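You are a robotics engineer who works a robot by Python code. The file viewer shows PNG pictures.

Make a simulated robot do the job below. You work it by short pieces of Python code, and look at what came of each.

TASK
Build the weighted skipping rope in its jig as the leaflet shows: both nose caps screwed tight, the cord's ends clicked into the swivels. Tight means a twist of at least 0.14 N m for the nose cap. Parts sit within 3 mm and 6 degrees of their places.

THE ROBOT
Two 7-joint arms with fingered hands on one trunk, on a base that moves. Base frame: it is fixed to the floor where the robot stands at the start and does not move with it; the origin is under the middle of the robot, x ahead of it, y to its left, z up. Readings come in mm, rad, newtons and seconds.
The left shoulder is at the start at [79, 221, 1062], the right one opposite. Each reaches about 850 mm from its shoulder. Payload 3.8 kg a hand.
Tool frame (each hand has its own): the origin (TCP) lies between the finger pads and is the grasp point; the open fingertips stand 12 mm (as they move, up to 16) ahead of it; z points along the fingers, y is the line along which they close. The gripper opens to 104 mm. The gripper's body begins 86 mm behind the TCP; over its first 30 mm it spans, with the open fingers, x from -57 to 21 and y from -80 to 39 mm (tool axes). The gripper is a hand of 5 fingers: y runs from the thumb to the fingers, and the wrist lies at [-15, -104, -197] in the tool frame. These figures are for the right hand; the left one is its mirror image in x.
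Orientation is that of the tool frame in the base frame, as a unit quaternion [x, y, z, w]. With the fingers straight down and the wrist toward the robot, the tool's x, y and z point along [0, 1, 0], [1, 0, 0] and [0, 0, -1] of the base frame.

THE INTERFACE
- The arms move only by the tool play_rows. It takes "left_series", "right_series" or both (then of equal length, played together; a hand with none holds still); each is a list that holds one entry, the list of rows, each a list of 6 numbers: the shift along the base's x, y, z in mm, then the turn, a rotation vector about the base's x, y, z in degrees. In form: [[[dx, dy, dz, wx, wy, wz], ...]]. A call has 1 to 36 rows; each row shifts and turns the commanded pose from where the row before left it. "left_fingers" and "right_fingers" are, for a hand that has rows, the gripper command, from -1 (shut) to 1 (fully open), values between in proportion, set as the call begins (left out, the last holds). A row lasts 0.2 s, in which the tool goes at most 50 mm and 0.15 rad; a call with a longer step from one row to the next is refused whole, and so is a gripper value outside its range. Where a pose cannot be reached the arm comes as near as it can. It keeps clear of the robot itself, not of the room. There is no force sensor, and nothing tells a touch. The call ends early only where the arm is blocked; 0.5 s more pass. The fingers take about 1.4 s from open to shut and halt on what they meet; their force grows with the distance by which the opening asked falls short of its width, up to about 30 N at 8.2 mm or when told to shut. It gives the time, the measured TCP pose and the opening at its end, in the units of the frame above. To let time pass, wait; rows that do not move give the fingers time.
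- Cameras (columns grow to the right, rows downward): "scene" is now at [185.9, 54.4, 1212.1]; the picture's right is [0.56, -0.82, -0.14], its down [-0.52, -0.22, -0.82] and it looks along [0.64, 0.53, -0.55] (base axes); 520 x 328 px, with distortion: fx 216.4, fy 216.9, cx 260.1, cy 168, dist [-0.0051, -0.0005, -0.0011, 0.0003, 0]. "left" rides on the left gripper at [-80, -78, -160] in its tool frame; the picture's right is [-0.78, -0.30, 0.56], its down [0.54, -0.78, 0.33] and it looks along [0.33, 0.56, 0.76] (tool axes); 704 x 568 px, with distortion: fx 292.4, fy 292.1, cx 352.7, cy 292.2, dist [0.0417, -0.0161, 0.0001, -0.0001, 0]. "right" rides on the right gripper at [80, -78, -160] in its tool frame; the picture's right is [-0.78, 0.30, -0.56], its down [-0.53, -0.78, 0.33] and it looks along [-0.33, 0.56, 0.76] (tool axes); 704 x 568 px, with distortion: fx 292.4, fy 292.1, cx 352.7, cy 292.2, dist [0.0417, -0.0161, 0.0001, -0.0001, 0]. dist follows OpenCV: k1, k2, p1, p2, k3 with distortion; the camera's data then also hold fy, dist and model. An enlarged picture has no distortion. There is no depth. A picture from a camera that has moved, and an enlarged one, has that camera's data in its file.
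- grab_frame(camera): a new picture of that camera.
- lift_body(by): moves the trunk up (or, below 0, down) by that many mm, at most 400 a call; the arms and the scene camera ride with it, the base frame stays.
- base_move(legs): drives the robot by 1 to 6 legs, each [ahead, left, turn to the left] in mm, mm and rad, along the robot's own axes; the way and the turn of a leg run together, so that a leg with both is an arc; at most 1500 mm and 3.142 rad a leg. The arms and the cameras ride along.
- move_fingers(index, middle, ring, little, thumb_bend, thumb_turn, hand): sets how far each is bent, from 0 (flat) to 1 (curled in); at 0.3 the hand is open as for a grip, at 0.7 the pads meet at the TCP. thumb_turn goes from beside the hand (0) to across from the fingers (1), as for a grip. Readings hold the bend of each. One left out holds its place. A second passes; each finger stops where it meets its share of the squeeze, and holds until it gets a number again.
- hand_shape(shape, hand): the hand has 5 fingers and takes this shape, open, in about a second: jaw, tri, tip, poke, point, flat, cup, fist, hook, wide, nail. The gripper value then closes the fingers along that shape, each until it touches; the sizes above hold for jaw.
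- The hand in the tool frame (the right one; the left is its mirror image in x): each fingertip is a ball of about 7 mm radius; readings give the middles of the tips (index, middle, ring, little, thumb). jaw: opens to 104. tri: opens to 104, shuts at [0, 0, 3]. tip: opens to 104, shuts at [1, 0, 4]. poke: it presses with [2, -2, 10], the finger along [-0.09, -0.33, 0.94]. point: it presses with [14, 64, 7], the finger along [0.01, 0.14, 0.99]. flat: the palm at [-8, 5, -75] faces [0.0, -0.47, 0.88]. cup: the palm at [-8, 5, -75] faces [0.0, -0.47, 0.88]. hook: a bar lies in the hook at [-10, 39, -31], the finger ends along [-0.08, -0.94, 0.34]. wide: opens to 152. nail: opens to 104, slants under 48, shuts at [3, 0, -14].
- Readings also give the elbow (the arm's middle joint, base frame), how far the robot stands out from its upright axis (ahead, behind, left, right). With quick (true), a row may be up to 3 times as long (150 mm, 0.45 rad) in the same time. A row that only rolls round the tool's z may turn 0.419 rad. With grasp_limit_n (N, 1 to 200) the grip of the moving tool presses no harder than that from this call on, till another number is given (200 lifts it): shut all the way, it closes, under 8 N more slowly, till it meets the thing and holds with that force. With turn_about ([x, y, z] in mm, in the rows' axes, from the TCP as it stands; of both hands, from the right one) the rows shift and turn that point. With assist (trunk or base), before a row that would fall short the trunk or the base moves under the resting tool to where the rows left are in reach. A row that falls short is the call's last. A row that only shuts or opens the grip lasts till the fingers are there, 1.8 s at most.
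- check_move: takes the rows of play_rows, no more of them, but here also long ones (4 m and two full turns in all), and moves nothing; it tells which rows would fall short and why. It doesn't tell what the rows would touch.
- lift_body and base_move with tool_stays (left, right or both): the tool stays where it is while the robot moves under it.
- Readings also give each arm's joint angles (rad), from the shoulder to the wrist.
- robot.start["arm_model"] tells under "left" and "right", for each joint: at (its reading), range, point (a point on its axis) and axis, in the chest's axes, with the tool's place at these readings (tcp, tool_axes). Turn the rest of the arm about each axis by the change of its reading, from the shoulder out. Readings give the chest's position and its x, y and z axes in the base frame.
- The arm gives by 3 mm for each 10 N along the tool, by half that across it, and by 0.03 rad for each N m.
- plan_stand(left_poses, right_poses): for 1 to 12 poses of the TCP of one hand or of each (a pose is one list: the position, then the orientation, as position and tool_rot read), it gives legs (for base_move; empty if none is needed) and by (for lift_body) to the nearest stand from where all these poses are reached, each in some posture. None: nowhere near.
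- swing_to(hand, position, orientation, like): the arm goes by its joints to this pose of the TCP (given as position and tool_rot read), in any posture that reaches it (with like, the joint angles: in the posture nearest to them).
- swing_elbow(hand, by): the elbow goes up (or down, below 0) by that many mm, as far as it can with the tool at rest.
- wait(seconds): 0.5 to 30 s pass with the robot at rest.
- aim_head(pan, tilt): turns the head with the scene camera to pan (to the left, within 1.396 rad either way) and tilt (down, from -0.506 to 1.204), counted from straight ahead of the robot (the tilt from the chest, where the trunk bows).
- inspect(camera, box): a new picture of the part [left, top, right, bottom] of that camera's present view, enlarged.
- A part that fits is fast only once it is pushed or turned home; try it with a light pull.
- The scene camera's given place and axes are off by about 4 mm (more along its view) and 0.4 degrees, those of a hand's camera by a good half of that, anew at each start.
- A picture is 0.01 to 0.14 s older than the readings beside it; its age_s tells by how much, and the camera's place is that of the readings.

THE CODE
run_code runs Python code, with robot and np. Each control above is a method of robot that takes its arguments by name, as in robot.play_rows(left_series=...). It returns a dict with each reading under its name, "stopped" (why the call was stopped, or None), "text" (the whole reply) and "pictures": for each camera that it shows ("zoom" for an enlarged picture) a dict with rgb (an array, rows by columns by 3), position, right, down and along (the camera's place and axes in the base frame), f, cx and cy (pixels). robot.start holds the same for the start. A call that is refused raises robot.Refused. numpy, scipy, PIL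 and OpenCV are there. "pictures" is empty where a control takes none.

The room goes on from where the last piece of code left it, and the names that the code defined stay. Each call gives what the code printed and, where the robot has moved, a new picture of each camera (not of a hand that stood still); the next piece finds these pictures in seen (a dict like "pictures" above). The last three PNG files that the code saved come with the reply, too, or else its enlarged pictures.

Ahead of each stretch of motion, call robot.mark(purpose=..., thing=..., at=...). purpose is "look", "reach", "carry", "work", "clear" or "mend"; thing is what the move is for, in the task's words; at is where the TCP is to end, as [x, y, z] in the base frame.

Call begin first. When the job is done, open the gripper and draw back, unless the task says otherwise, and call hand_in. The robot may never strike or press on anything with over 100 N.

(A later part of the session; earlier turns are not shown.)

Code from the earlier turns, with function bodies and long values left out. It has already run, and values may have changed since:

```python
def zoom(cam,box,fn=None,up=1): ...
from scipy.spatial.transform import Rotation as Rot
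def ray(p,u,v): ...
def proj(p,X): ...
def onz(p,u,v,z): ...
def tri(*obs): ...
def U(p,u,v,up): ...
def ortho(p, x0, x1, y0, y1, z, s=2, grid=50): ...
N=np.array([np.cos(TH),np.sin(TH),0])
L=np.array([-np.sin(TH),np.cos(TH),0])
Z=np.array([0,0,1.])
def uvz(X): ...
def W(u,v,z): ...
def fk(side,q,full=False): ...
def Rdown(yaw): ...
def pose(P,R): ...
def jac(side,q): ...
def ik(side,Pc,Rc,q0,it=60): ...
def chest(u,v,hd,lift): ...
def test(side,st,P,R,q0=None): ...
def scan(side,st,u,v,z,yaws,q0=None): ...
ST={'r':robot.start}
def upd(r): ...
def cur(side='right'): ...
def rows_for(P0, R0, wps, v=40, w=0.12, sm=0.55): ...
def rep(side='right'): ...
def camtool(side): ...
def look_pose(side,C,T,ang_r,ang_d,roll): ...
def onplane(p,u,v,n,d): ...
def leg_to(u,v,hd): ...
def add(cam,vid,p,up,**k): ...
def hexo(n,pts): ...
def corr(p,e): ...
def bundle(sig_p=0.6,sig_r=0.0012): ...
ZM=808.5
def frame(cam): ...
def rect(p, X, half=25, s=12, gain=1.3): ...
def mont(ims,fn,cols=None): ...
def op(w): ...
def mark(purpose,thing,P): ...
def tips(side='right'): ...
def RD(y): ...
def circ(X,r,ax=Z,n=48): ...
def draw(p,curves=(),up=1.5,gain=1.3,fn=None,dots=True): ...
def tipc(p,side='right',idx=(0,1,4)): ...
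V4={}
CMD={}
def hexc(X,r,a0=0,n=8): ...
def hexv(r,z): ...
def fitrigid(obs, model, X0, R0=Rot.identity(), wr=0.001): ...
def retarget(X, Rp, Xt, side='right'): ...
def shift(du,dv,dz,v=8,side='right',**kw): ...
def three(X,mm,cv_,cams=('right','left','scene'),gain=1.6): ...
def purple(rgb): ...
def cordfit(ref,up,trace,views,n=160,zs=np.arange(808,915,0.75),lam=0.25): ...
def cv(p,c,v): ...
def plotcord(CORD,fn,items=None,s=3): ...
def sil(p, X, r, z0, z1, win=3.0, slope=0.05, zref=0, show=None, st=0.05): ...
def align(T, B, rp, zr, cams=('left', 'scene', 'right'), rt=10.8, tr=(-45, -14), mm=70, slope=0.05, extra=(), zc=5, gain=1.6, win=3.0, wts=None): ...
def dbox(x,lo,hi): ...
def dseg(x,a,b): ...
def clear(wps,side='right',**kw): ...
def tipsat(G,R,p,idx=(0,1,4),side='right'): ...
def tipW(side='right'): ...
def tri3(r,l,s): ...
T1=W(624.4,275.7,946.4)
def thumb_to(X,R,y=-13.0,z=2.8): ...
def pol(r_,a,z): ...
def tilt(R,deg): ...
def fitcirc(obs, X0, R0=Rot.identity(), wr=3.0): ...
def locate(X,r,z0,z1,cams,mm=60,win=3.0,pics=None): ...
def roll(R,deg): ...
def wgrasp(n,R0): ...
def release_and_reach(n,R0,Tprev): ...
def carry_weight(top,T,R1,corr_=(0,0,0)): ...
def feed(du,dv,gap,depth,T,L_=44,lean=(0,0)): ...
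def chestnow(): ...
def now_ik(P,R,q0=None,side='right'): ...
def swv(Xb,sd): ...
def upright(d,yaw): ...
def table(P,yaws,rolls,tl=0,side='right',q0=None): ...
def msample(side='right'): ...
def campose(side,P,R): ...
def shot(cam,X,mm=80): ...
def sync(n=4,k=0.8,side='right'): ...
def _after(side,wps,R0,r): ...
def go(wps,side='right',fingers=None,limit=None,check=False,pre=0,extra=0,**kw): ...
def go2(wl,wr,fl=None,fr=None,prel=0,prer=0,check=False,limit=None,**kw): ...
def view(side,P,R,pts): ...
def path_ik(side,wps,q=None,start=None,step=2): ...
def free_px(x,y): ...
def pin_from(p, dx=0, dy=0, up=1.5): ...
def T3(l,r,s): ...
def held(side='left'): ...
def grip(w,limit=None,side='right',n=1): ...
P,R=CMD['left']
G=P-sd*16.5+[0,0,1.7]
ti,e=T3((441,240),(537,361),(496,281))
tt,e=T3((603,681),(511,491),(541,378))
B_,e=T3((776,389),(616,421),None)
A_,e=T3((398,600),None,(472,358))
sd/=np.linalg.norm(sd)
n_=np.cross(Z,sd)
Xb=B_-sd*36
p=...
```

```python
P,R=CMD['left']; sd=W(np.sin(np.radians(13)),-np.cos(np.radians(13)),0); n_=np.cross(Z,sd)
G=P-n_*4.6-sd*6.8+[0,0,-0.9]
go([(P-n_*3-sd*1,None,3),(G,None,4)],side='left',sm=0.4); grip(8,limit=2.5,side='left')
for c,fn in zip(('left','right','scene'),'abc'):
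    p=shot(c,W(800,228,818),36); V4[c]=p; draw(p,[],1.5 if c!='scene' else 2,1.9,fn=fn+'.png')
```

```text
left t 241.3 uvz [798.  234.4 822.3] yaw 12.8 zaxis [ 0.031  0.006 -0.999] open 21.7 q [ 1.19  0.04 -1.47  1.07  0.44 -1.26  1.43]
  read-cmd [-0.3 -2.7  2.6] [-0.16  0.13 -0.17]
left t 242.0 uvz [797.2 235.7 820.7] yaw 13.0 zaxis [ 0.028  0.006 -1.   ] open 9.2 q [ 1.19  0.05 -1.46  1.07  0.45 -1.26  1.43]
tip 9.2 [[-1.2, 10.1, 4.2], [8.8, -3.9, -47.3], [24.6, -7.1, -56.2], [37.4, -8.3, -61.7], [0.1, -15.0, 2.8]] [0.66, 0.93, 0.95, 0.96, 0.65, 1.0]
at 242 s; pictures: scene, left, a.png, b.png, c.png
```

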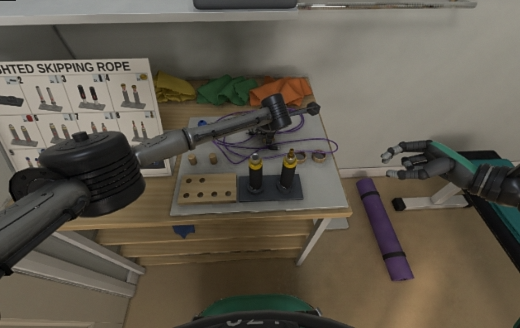

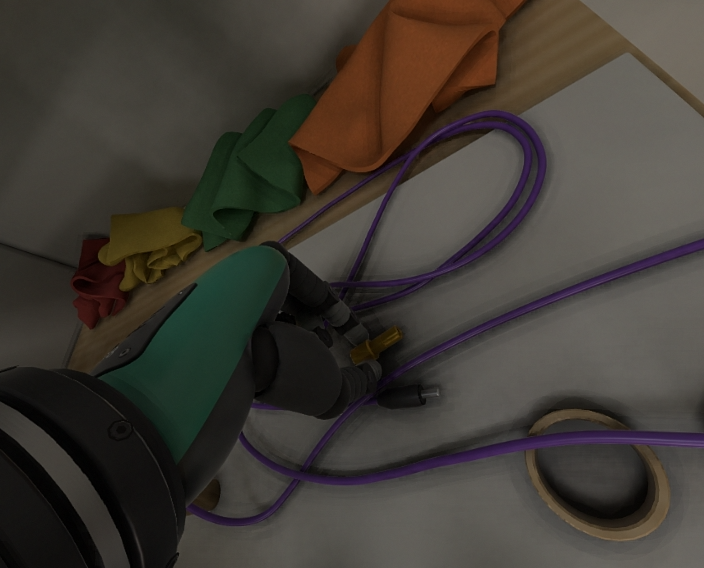

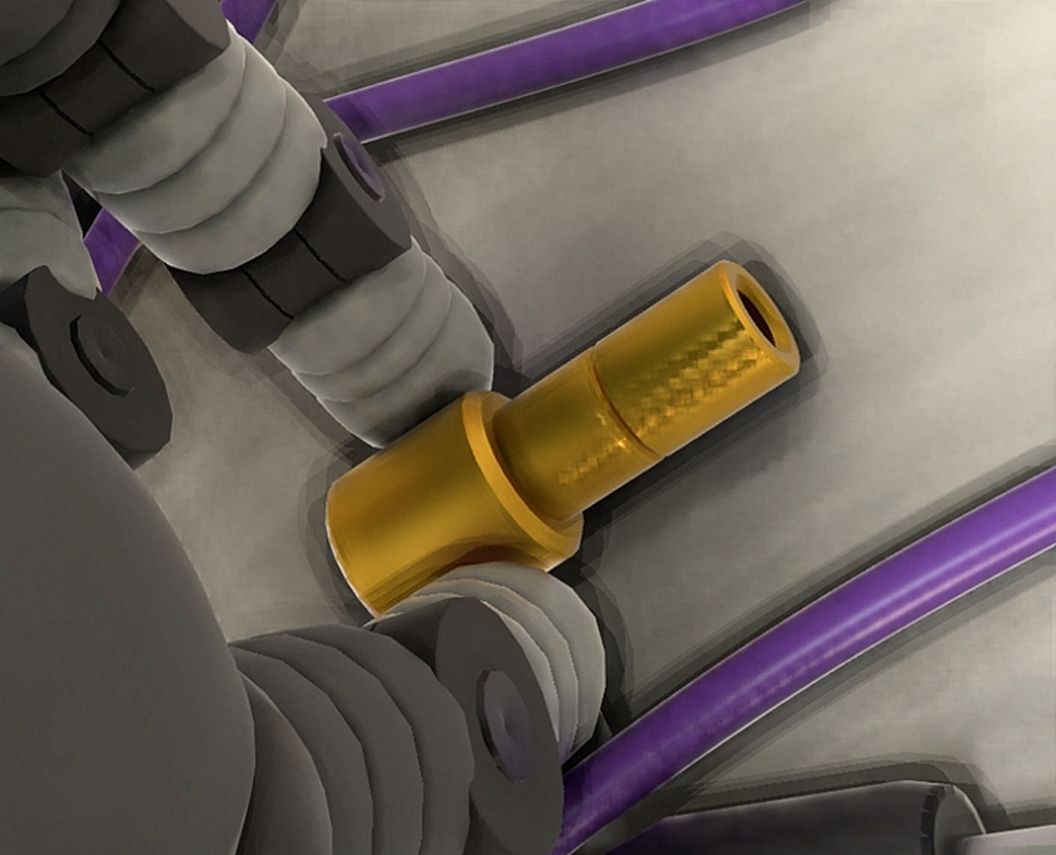

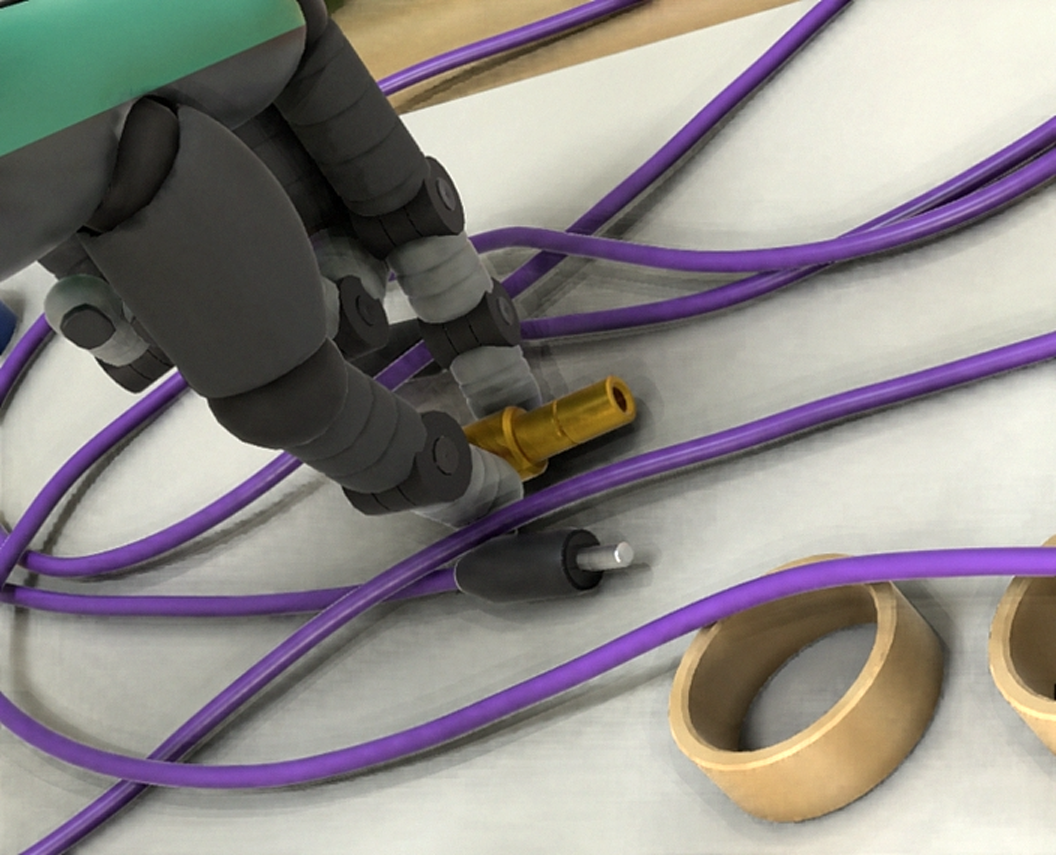

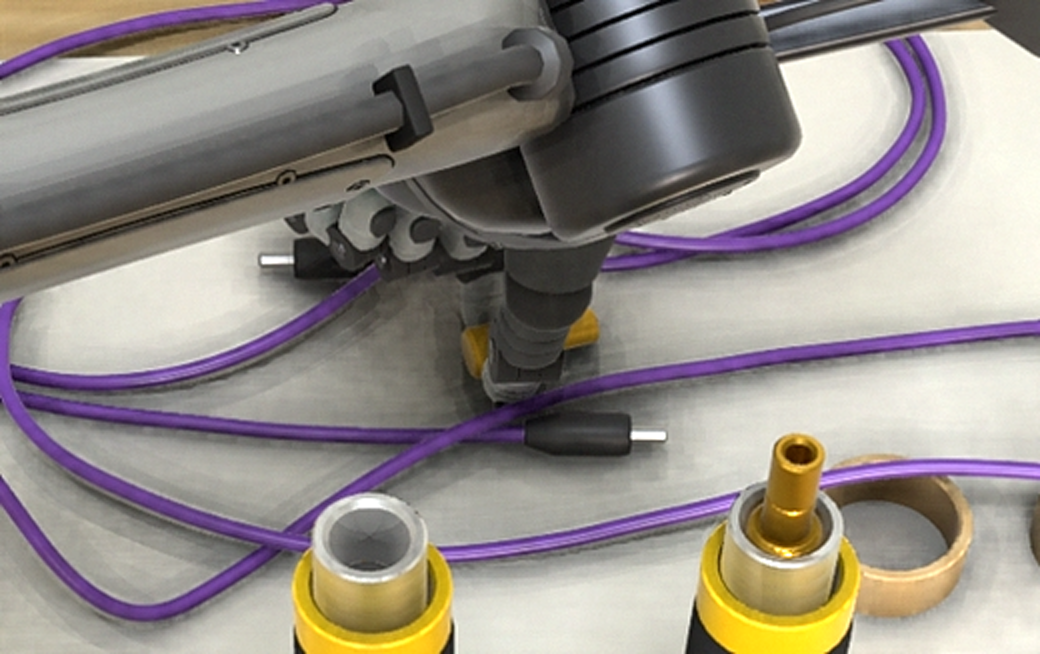

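```python
def hz(side='left',box=(310,295,430,392)): return robot.inspect(camera=side,box=list(box))['pictures']['zoom']
def up(p,g=2.0): return np.clip(p['rgb']*g,0,255).astype(np.uint8)
P,R=CMD['left']; Xc=P+R.apply([-8,0,4])
h0=hz(); r0=shot('right',Xc+[0,0,10],30)
go([(P+[0,0,10],None,5)],side='left'); tips('left')
h1=hz(); r1=shot('right',Xc+[0,0,10],30)
upd(robot.wait(seconds=1.5)); tips('left'); print(ST['r']['time'])
h2=hz(); r2=shot('right',Xc+[0,0,10],30)
mont([up(h0),up(h1),up(h2)],'a.png',2); mont([up(r1),up(r2)],'b.png',2)
```

```text
left t 243.3 uvz [797.8 236.2 830.8] yaw 12.8 zaxis [ 0.03   0.004 -1.   ] open 7.8 q [ 1.2   0.06 -1.46  1.1   0.45 -1.28  1.42]
  read-cmd [-0.5 -0.9  1.1] [-0.25  0.2  -0.17]
tip 7.8 [[-0.8, 9.8, 5.3], [9.1, -4.7, -49.0], [23.6, -6.8, -56.4], [34.9, -8.8, -62.9], [0.1, -15.0, 2.8]] [0.66, 0.94, 0.96, 0.97, 0.64, 1.0]
tip 7.8 [[-0.8, 9.8, 5.3], [9.1, -4.7, -49.0], [23.8, -6.6, -56.3], [34.9, -8.8, -62.9], [0.1, -15.0, 2.8]] [0.66, 0.94, 0.96, 0.97, 0.64, 1.0]
244.8
at 245 s; pictures: scene, left, a.png, b.png
```

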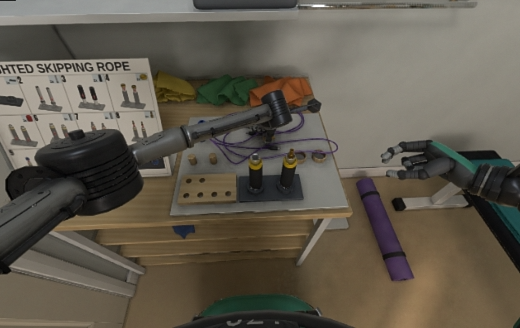

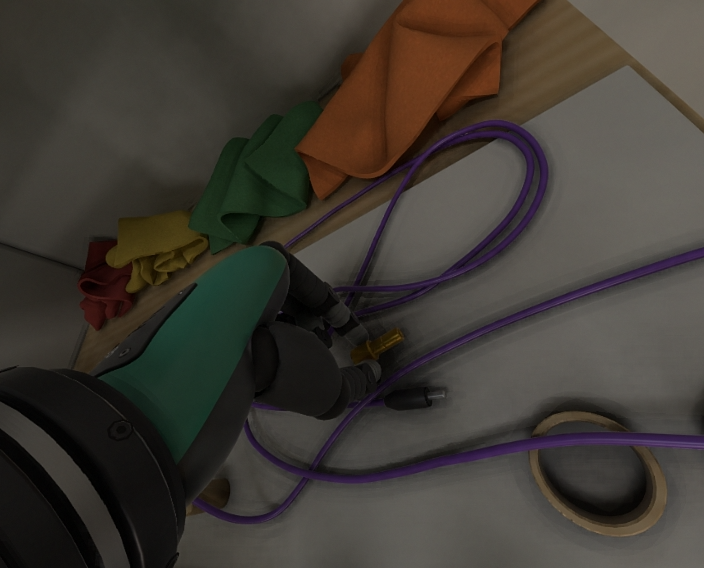

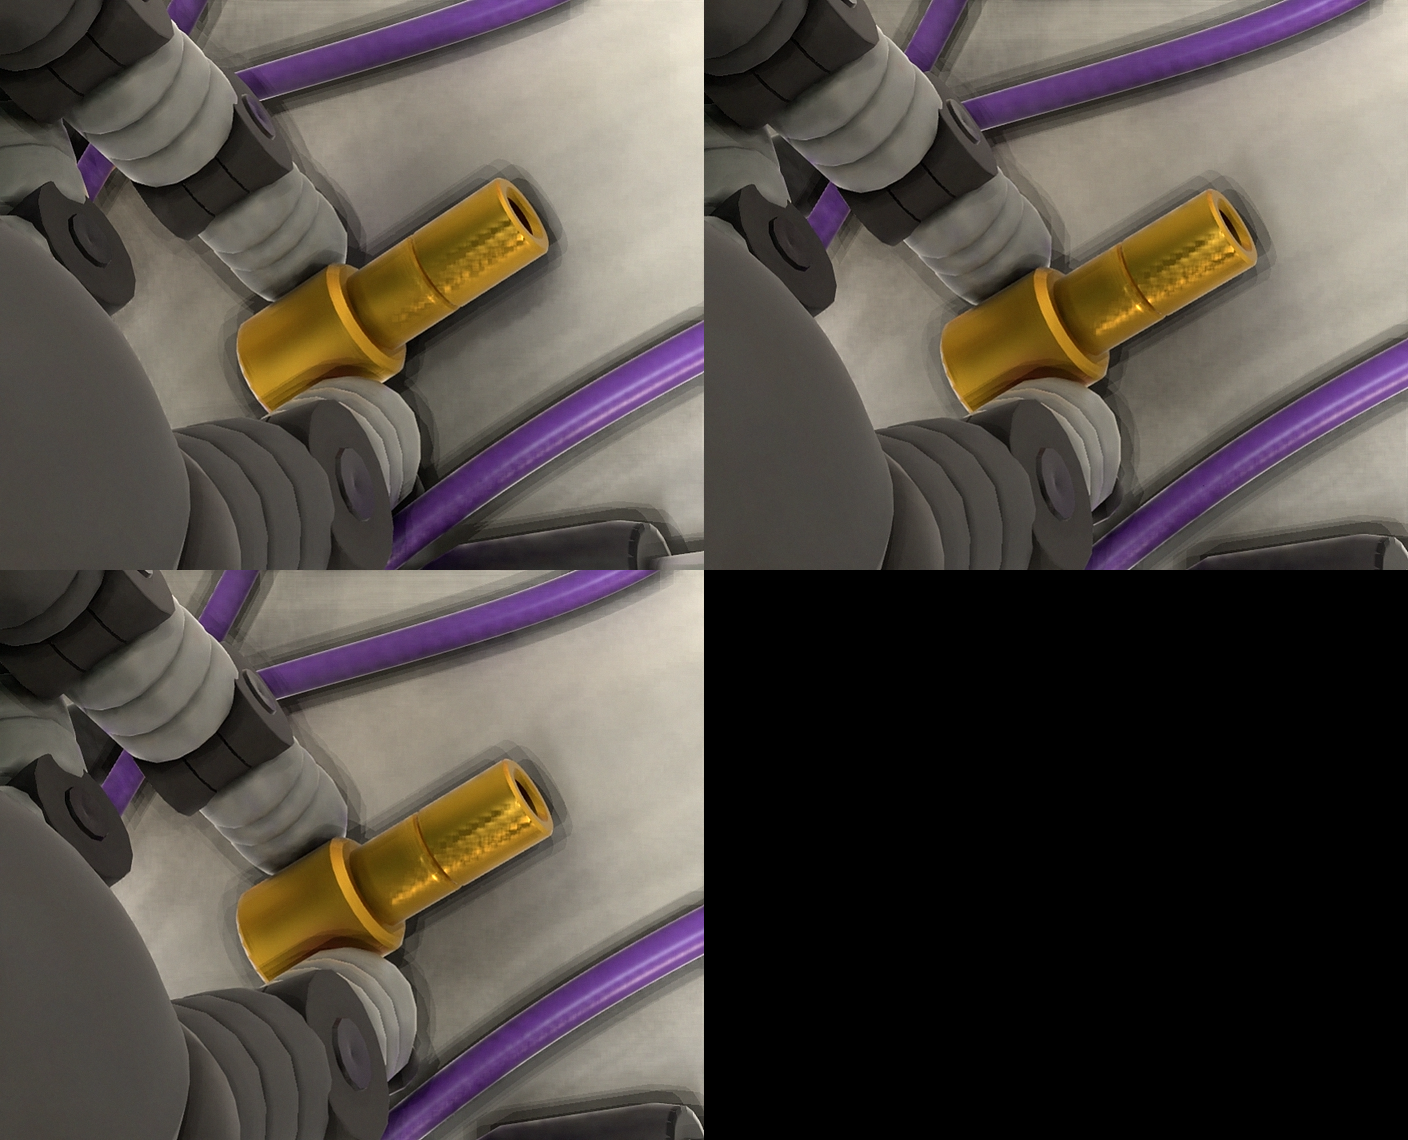

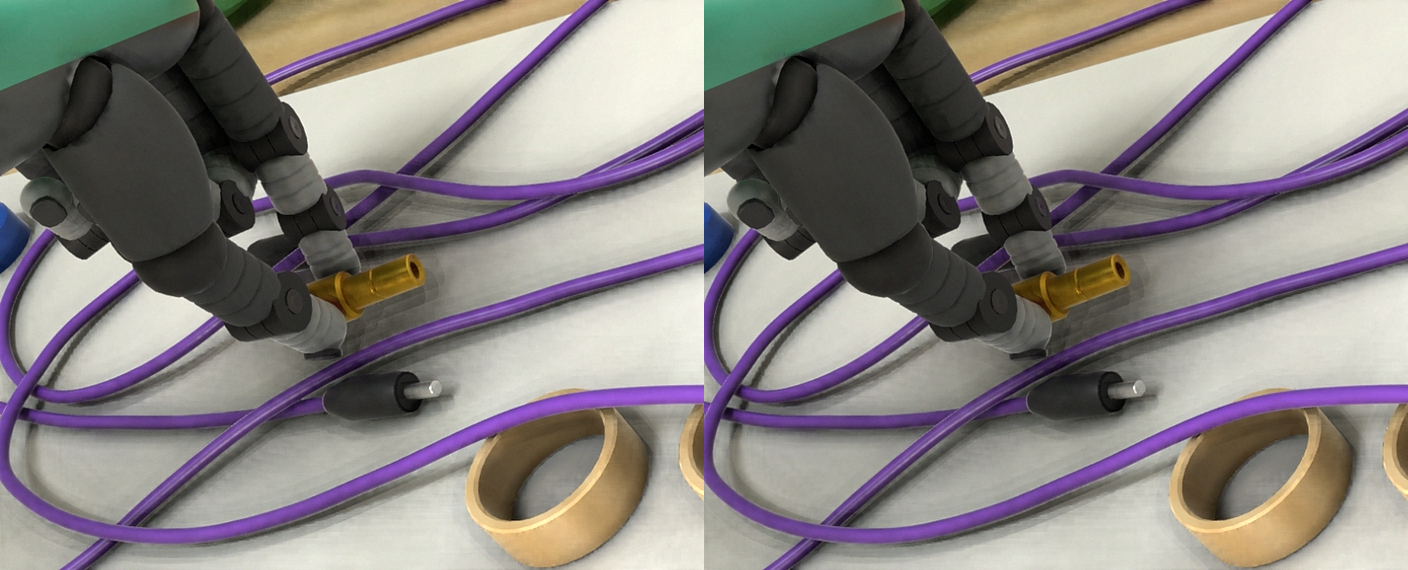

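```python
P,R=CMD['left']; Xc=P+R.apply([-8,0,4])
for c,fn in zip(('left','right','scene'),'abc'):
    p=shot(c,Xc,36); V4[c]=p; draw(p,[],1.5 if c!='scene' else 2,2.0,fn=fn+'.png')
```

```text
at 245 s; pictures: a.png, b.png, c.png
```

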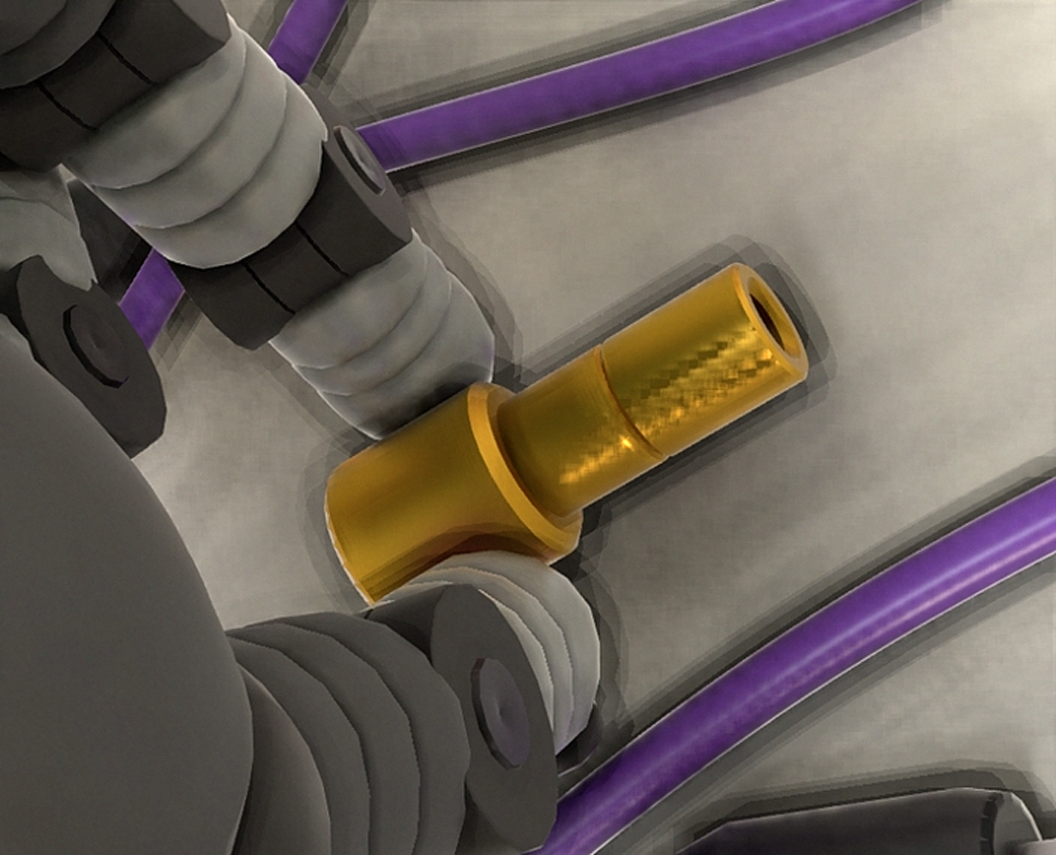

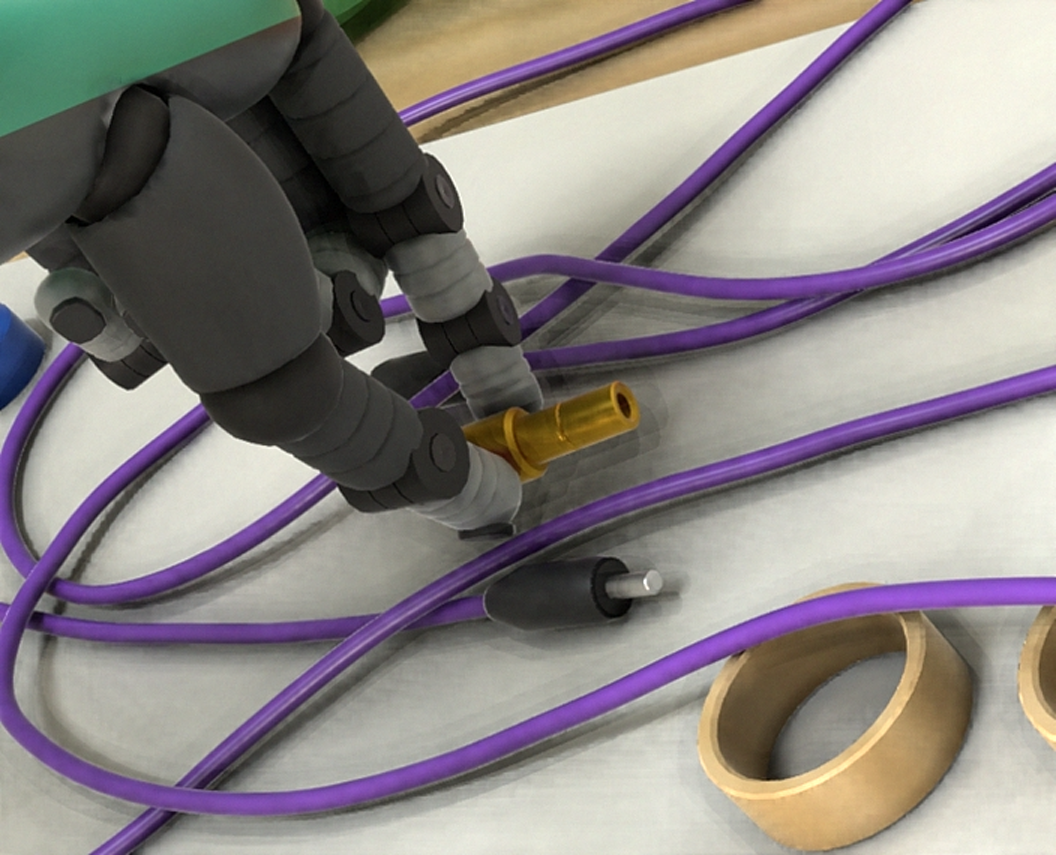

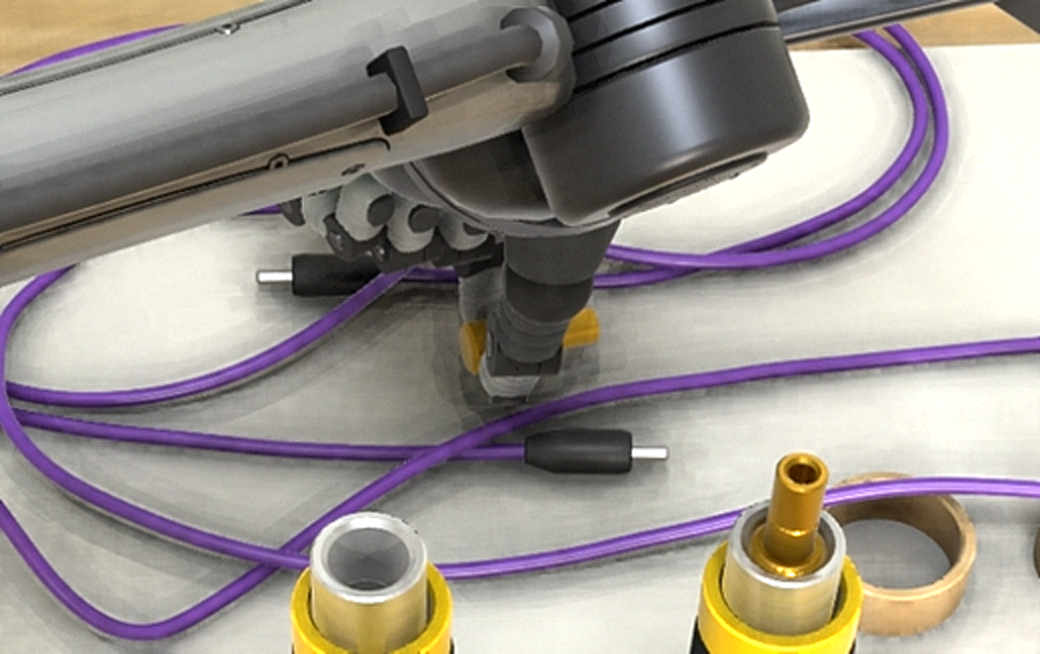

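```python
model=np.array([[0,0,0.6],[0,0,14.0],[0,0,36.]])
P,R=CMD['left']; d0=R.apply([-1,0,0]); ax=np.cross(Z,d0); R0_=Rot.from_rotvec(ax/np.linalg.norm(ax)*np.arccos(d0@Z))
obs=[(V4['left'],1.5,[(0,378,535),(1,527,468),(2,769,322)]),(V4['right'],1.5,[(1,528,441),(2,624,404)]),(V4['scene'],2,[(0,470,349),(2,595,325)])]
Xb,Rf=fitrigid(obs,model,P+R.apply([10,0,4]),R0_); sd=Rf.apply(Z)
oS=R.inv().apply(Xb-P); dS=R.inv().apply(sd); print(oS.round(1),dS.round(3))
R1,rl=upright(dS,-15); print(rl)
H=T1+[0,0,4]-R1.apply(oS); print(uvz(H))
wpA=[(P+W(0,2,30),None,14),(W(778,248,915),roll(RD(2),-36)),(H+W(78,-4,6),R1)]
clear(wpA+[(H+[0,0,4],None)],side='left'); go(wpA,side='left',check=True)
```

```text
rms 2.22
[ 8.7 -0.5  6.1] [-1.    -0.031 -0.003]
-89.80199379806338
[626.7 281.4 959.1]
clearance {'shelf': 129, 'tray': 156, 'leaflet': 47, 'handles': 11, 'other': 142, 'mat': 47}
18 rows: every row is in reach
at 245 s; pictures: scene
```

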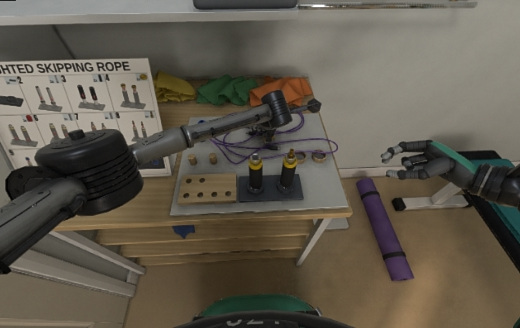

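```python
wpA=[(P+W(0,2,30),None,14),(W(778,248,915),roll(RD(2),-36)),(H+W(74,-4,9),R1)]
mark('carry','swivel',H-[0,0,6]); go(wpA,side='left'); tips('left'); msample('left')
h3=hz(); Xh,sh=held(); r3=shot('right',Xh+sh*14,35)
mont([up(h2),up(h3)],'a.png',2); draw(r3,swv(Xh,sh),1.5,1.8,fn='b.png')
```

```text
left t 248.9 uvz [700.3 276.4 969.3] yaw -14.8 zaxis [-0.256 -0.967 -0.007] open 7.9 q [ 0.5   0.59 -0.7   1.58  2.25 -0.61  0.04]
  read-cmd [-0.3 -0.9  1.2] [0.23 0.04 0.17]
tip 7.9 [[-0.8, 9.8, 5.3], [9.1, -4.7, -49.0], [23.8, -6.6, -56.3], [34.9, -8.8, -62.9], [0.1, -15.0, 2.8]] [0.66, 0.94, 0.96, 0.97, 0.64, 1.0]
at 249 s; pictures: scene, left, a.png, b.png
```

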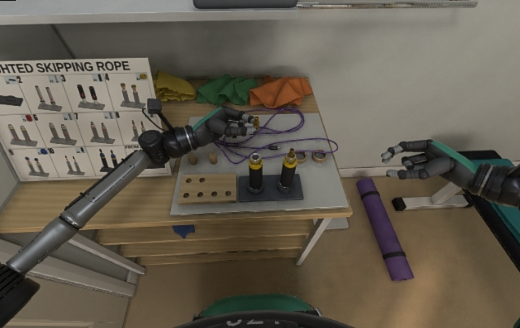

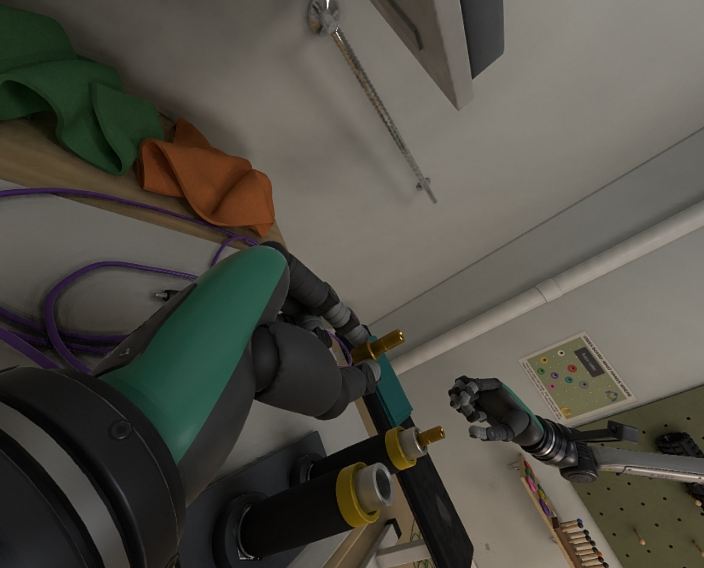

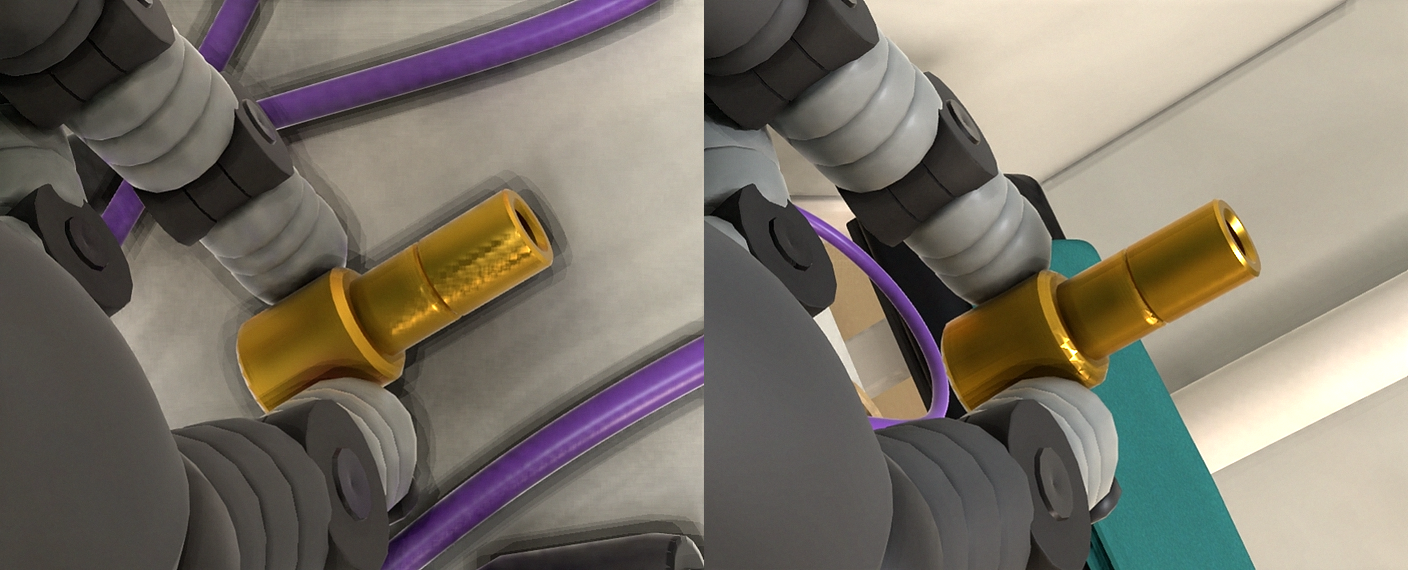

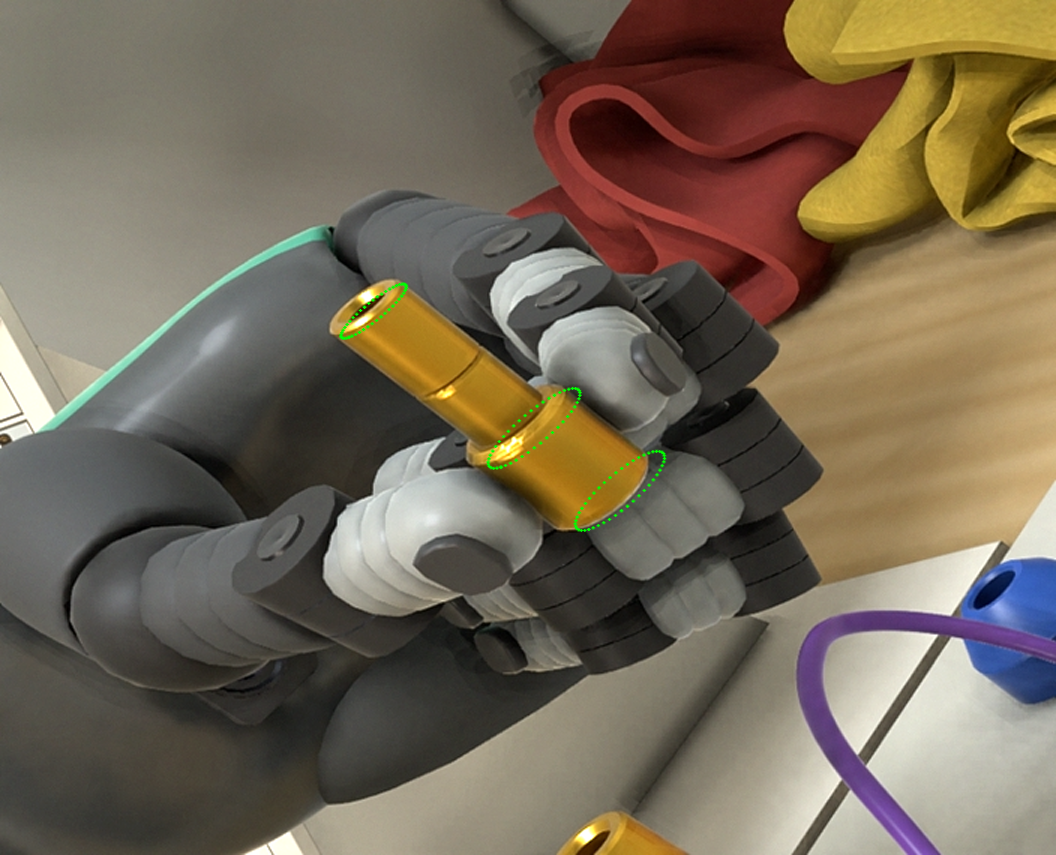

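```python
H2=H+W(1.2,0,-0.5)
go([(H2+[0,0,8],None,24),(H2,None,6)],side='left'); msample('left')
Xh,sh=held()
for c,fn in zip(('left','right','scene'),'abc'):
    p=shot(c,T1+[0,0,10],40); V4[c]=p; draw(p,[(circ(T1,11),1)]+swv(T1+[0,0,4],Z),1.5 if c!='scene' else 2,1.7,fn=fn+'.png')
for c in ('left','right','scene'):
    p=V4[c]; e,o,_,_=sil(p,T1,11,-11,-2,slope=0,win=2.5); e,o2,s2,r2=sil(p,T1+[0,0,4],4.7,17,33,slope=0.1,win=4,zref=0); print(c,np.round([e@N,e@L],2),'tube %.2f part %.2f -> %.2f lean %.1f r %.1f'%(o,o2,o2-o,np.degrees(s2),r2))
```

```text
left t 250.3 uvz [626.9 279.5 959.1] yaw -14.8 zaxis [-0.256 -0.967 -0.007] open 7.9 q [ 0.28  0.72 -0.65  1.84  2.26 -0.51 -0.  ]
  read-cmd [-0.9 -1.9  0.5] [0.23 0.04 0.17]
left [0.99 0.14] tube 2.10 part 0.95 -> -1.15 lean -1.4 r 4.7
right [-0.95  0.31] tube -0.45 part 0.50 -> 0.95 lean -1.1 r 4.8
scene [0.03 1.  ] tube -0.75 part -0.50 -> 0.25 lean -4.3 r 5.3
at 250 s; pictures: scene, left, a.png, b.png, c.png
```

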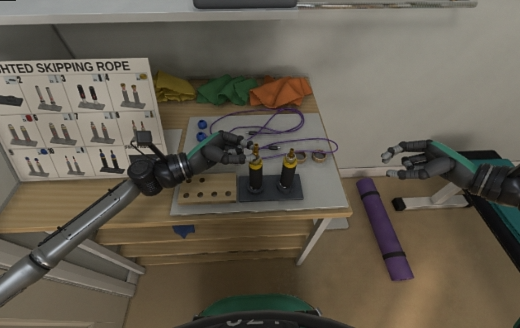

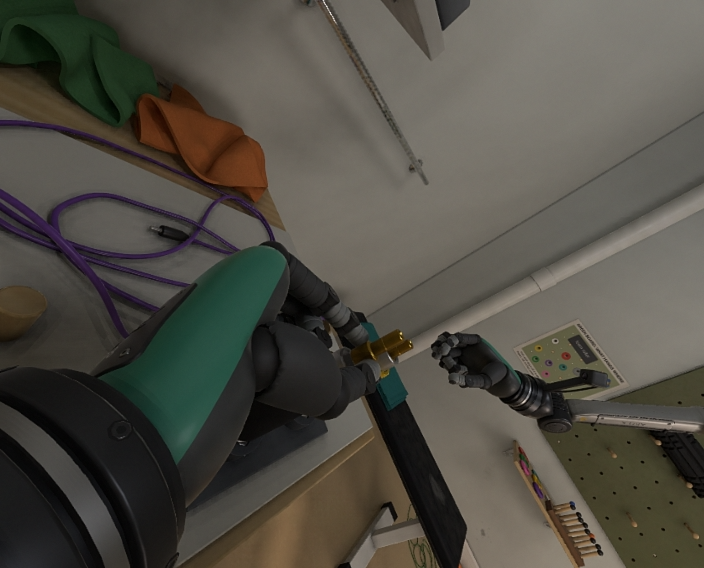

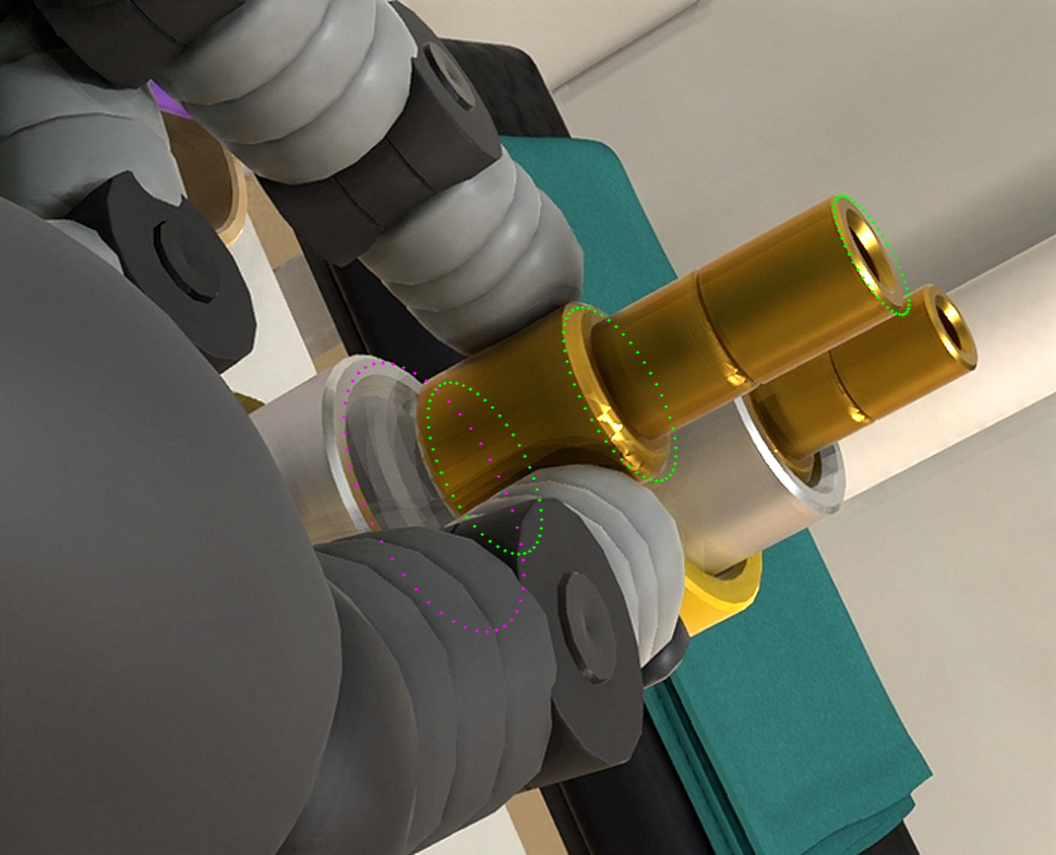

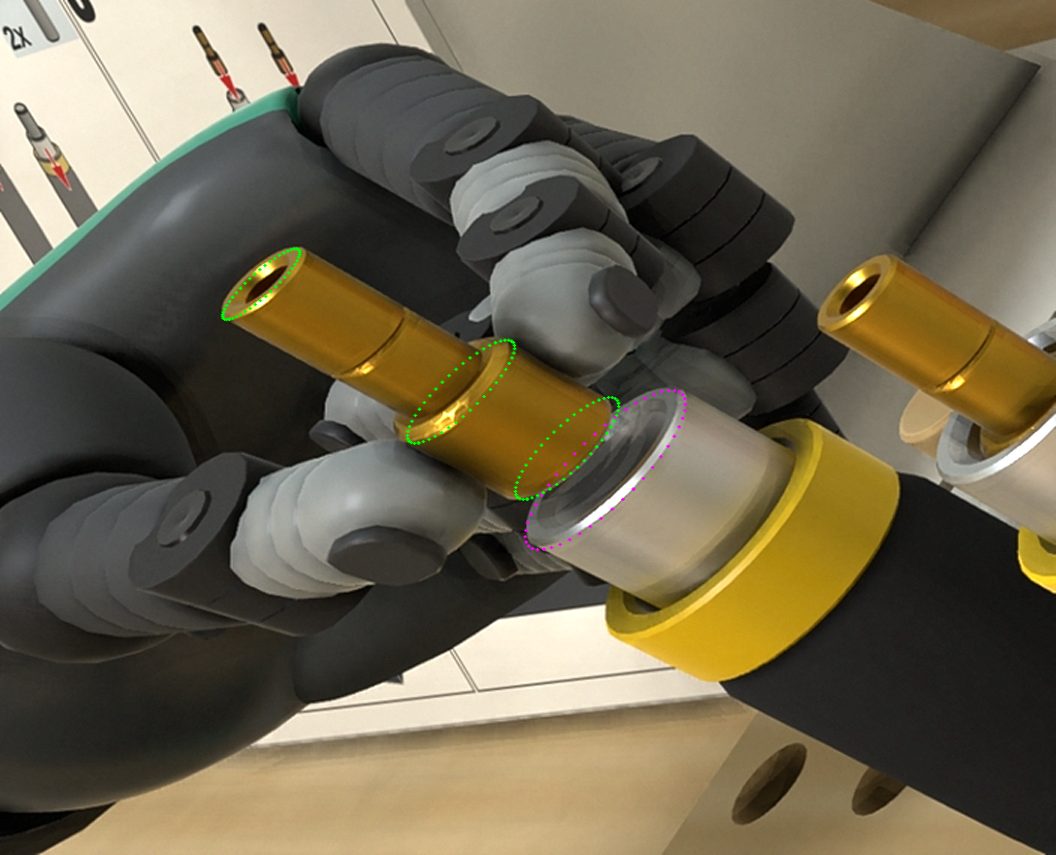

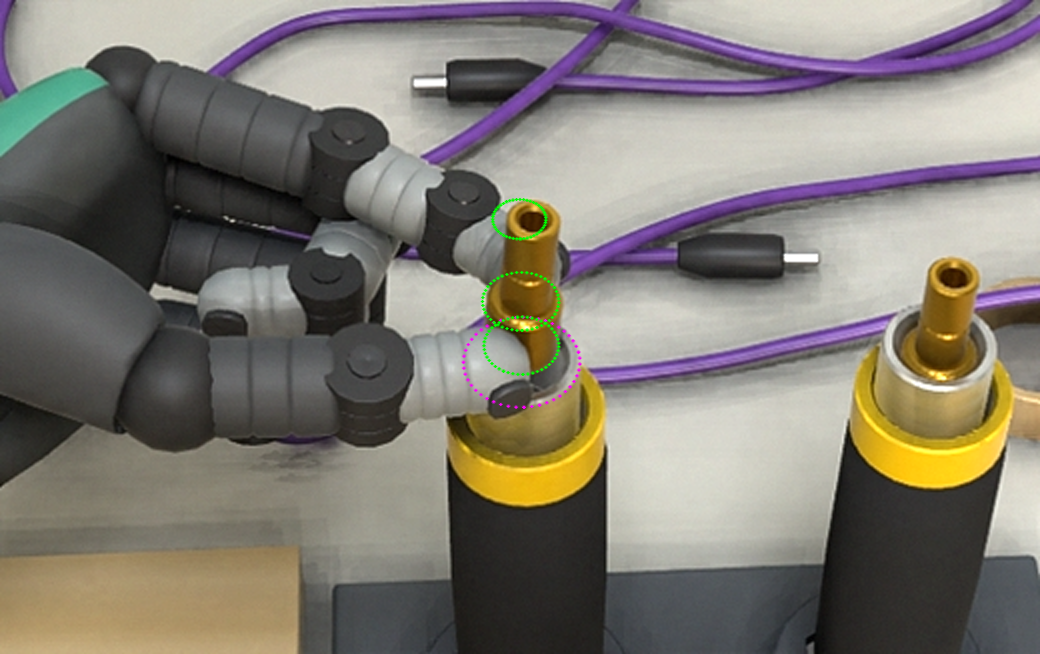

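```python
P,R=CMD['left']; B=T1+W(-0.8,0,4.2)
Rc=Rot.from_rotvec(-np.radians(3.2)*N); print(uvz(Rc.apply(Z)*100))
Pn=lambda dz:T1+[0,0,dz]+Rc.apply(P-B)
go([(Pn(1.5),Rc*R,2.5),(Pn(-2.8),None,2.5)],side='left',sm=0.35); tips('left')
for c,fn in zip(('left','right','scene'),'abc'):
    p=shot(c,T1+[0,0,8],36); V4[c]=p; draw(p,[(circ(T1,11),1)]+swv(T1+[0,0,-2.8],Z),1.5 if c!='scene' else 2,1.7,fn=fn+'.png')
```

```text
[ 0.   5.6 99.8]
left t 251.4 uvz [628.2 280.3 953.1] yaw -15.0 zaxis [-0.258 -0.965  0.049] open 7.9 q [ 0.24  0.65 -0.61  1.78  2.31 -0.57 -0.08]
  read-cmd [-0.4 -1.6  1.8] [0.07 0.19 0.04]
tip 7.9 [[-0.8, 9.8, 5.3], [9.1, -4.7, -49.0], [23.8, -6.6, -56.3], [34.9, -8.8, -62.9], [0.1, -15.0, 2.8]] [0.66, 0.94, 0.96, 0.97, 0.64, 1.0]
at 251 s; pictures: scene, left, a.png, b.png, c.png
```

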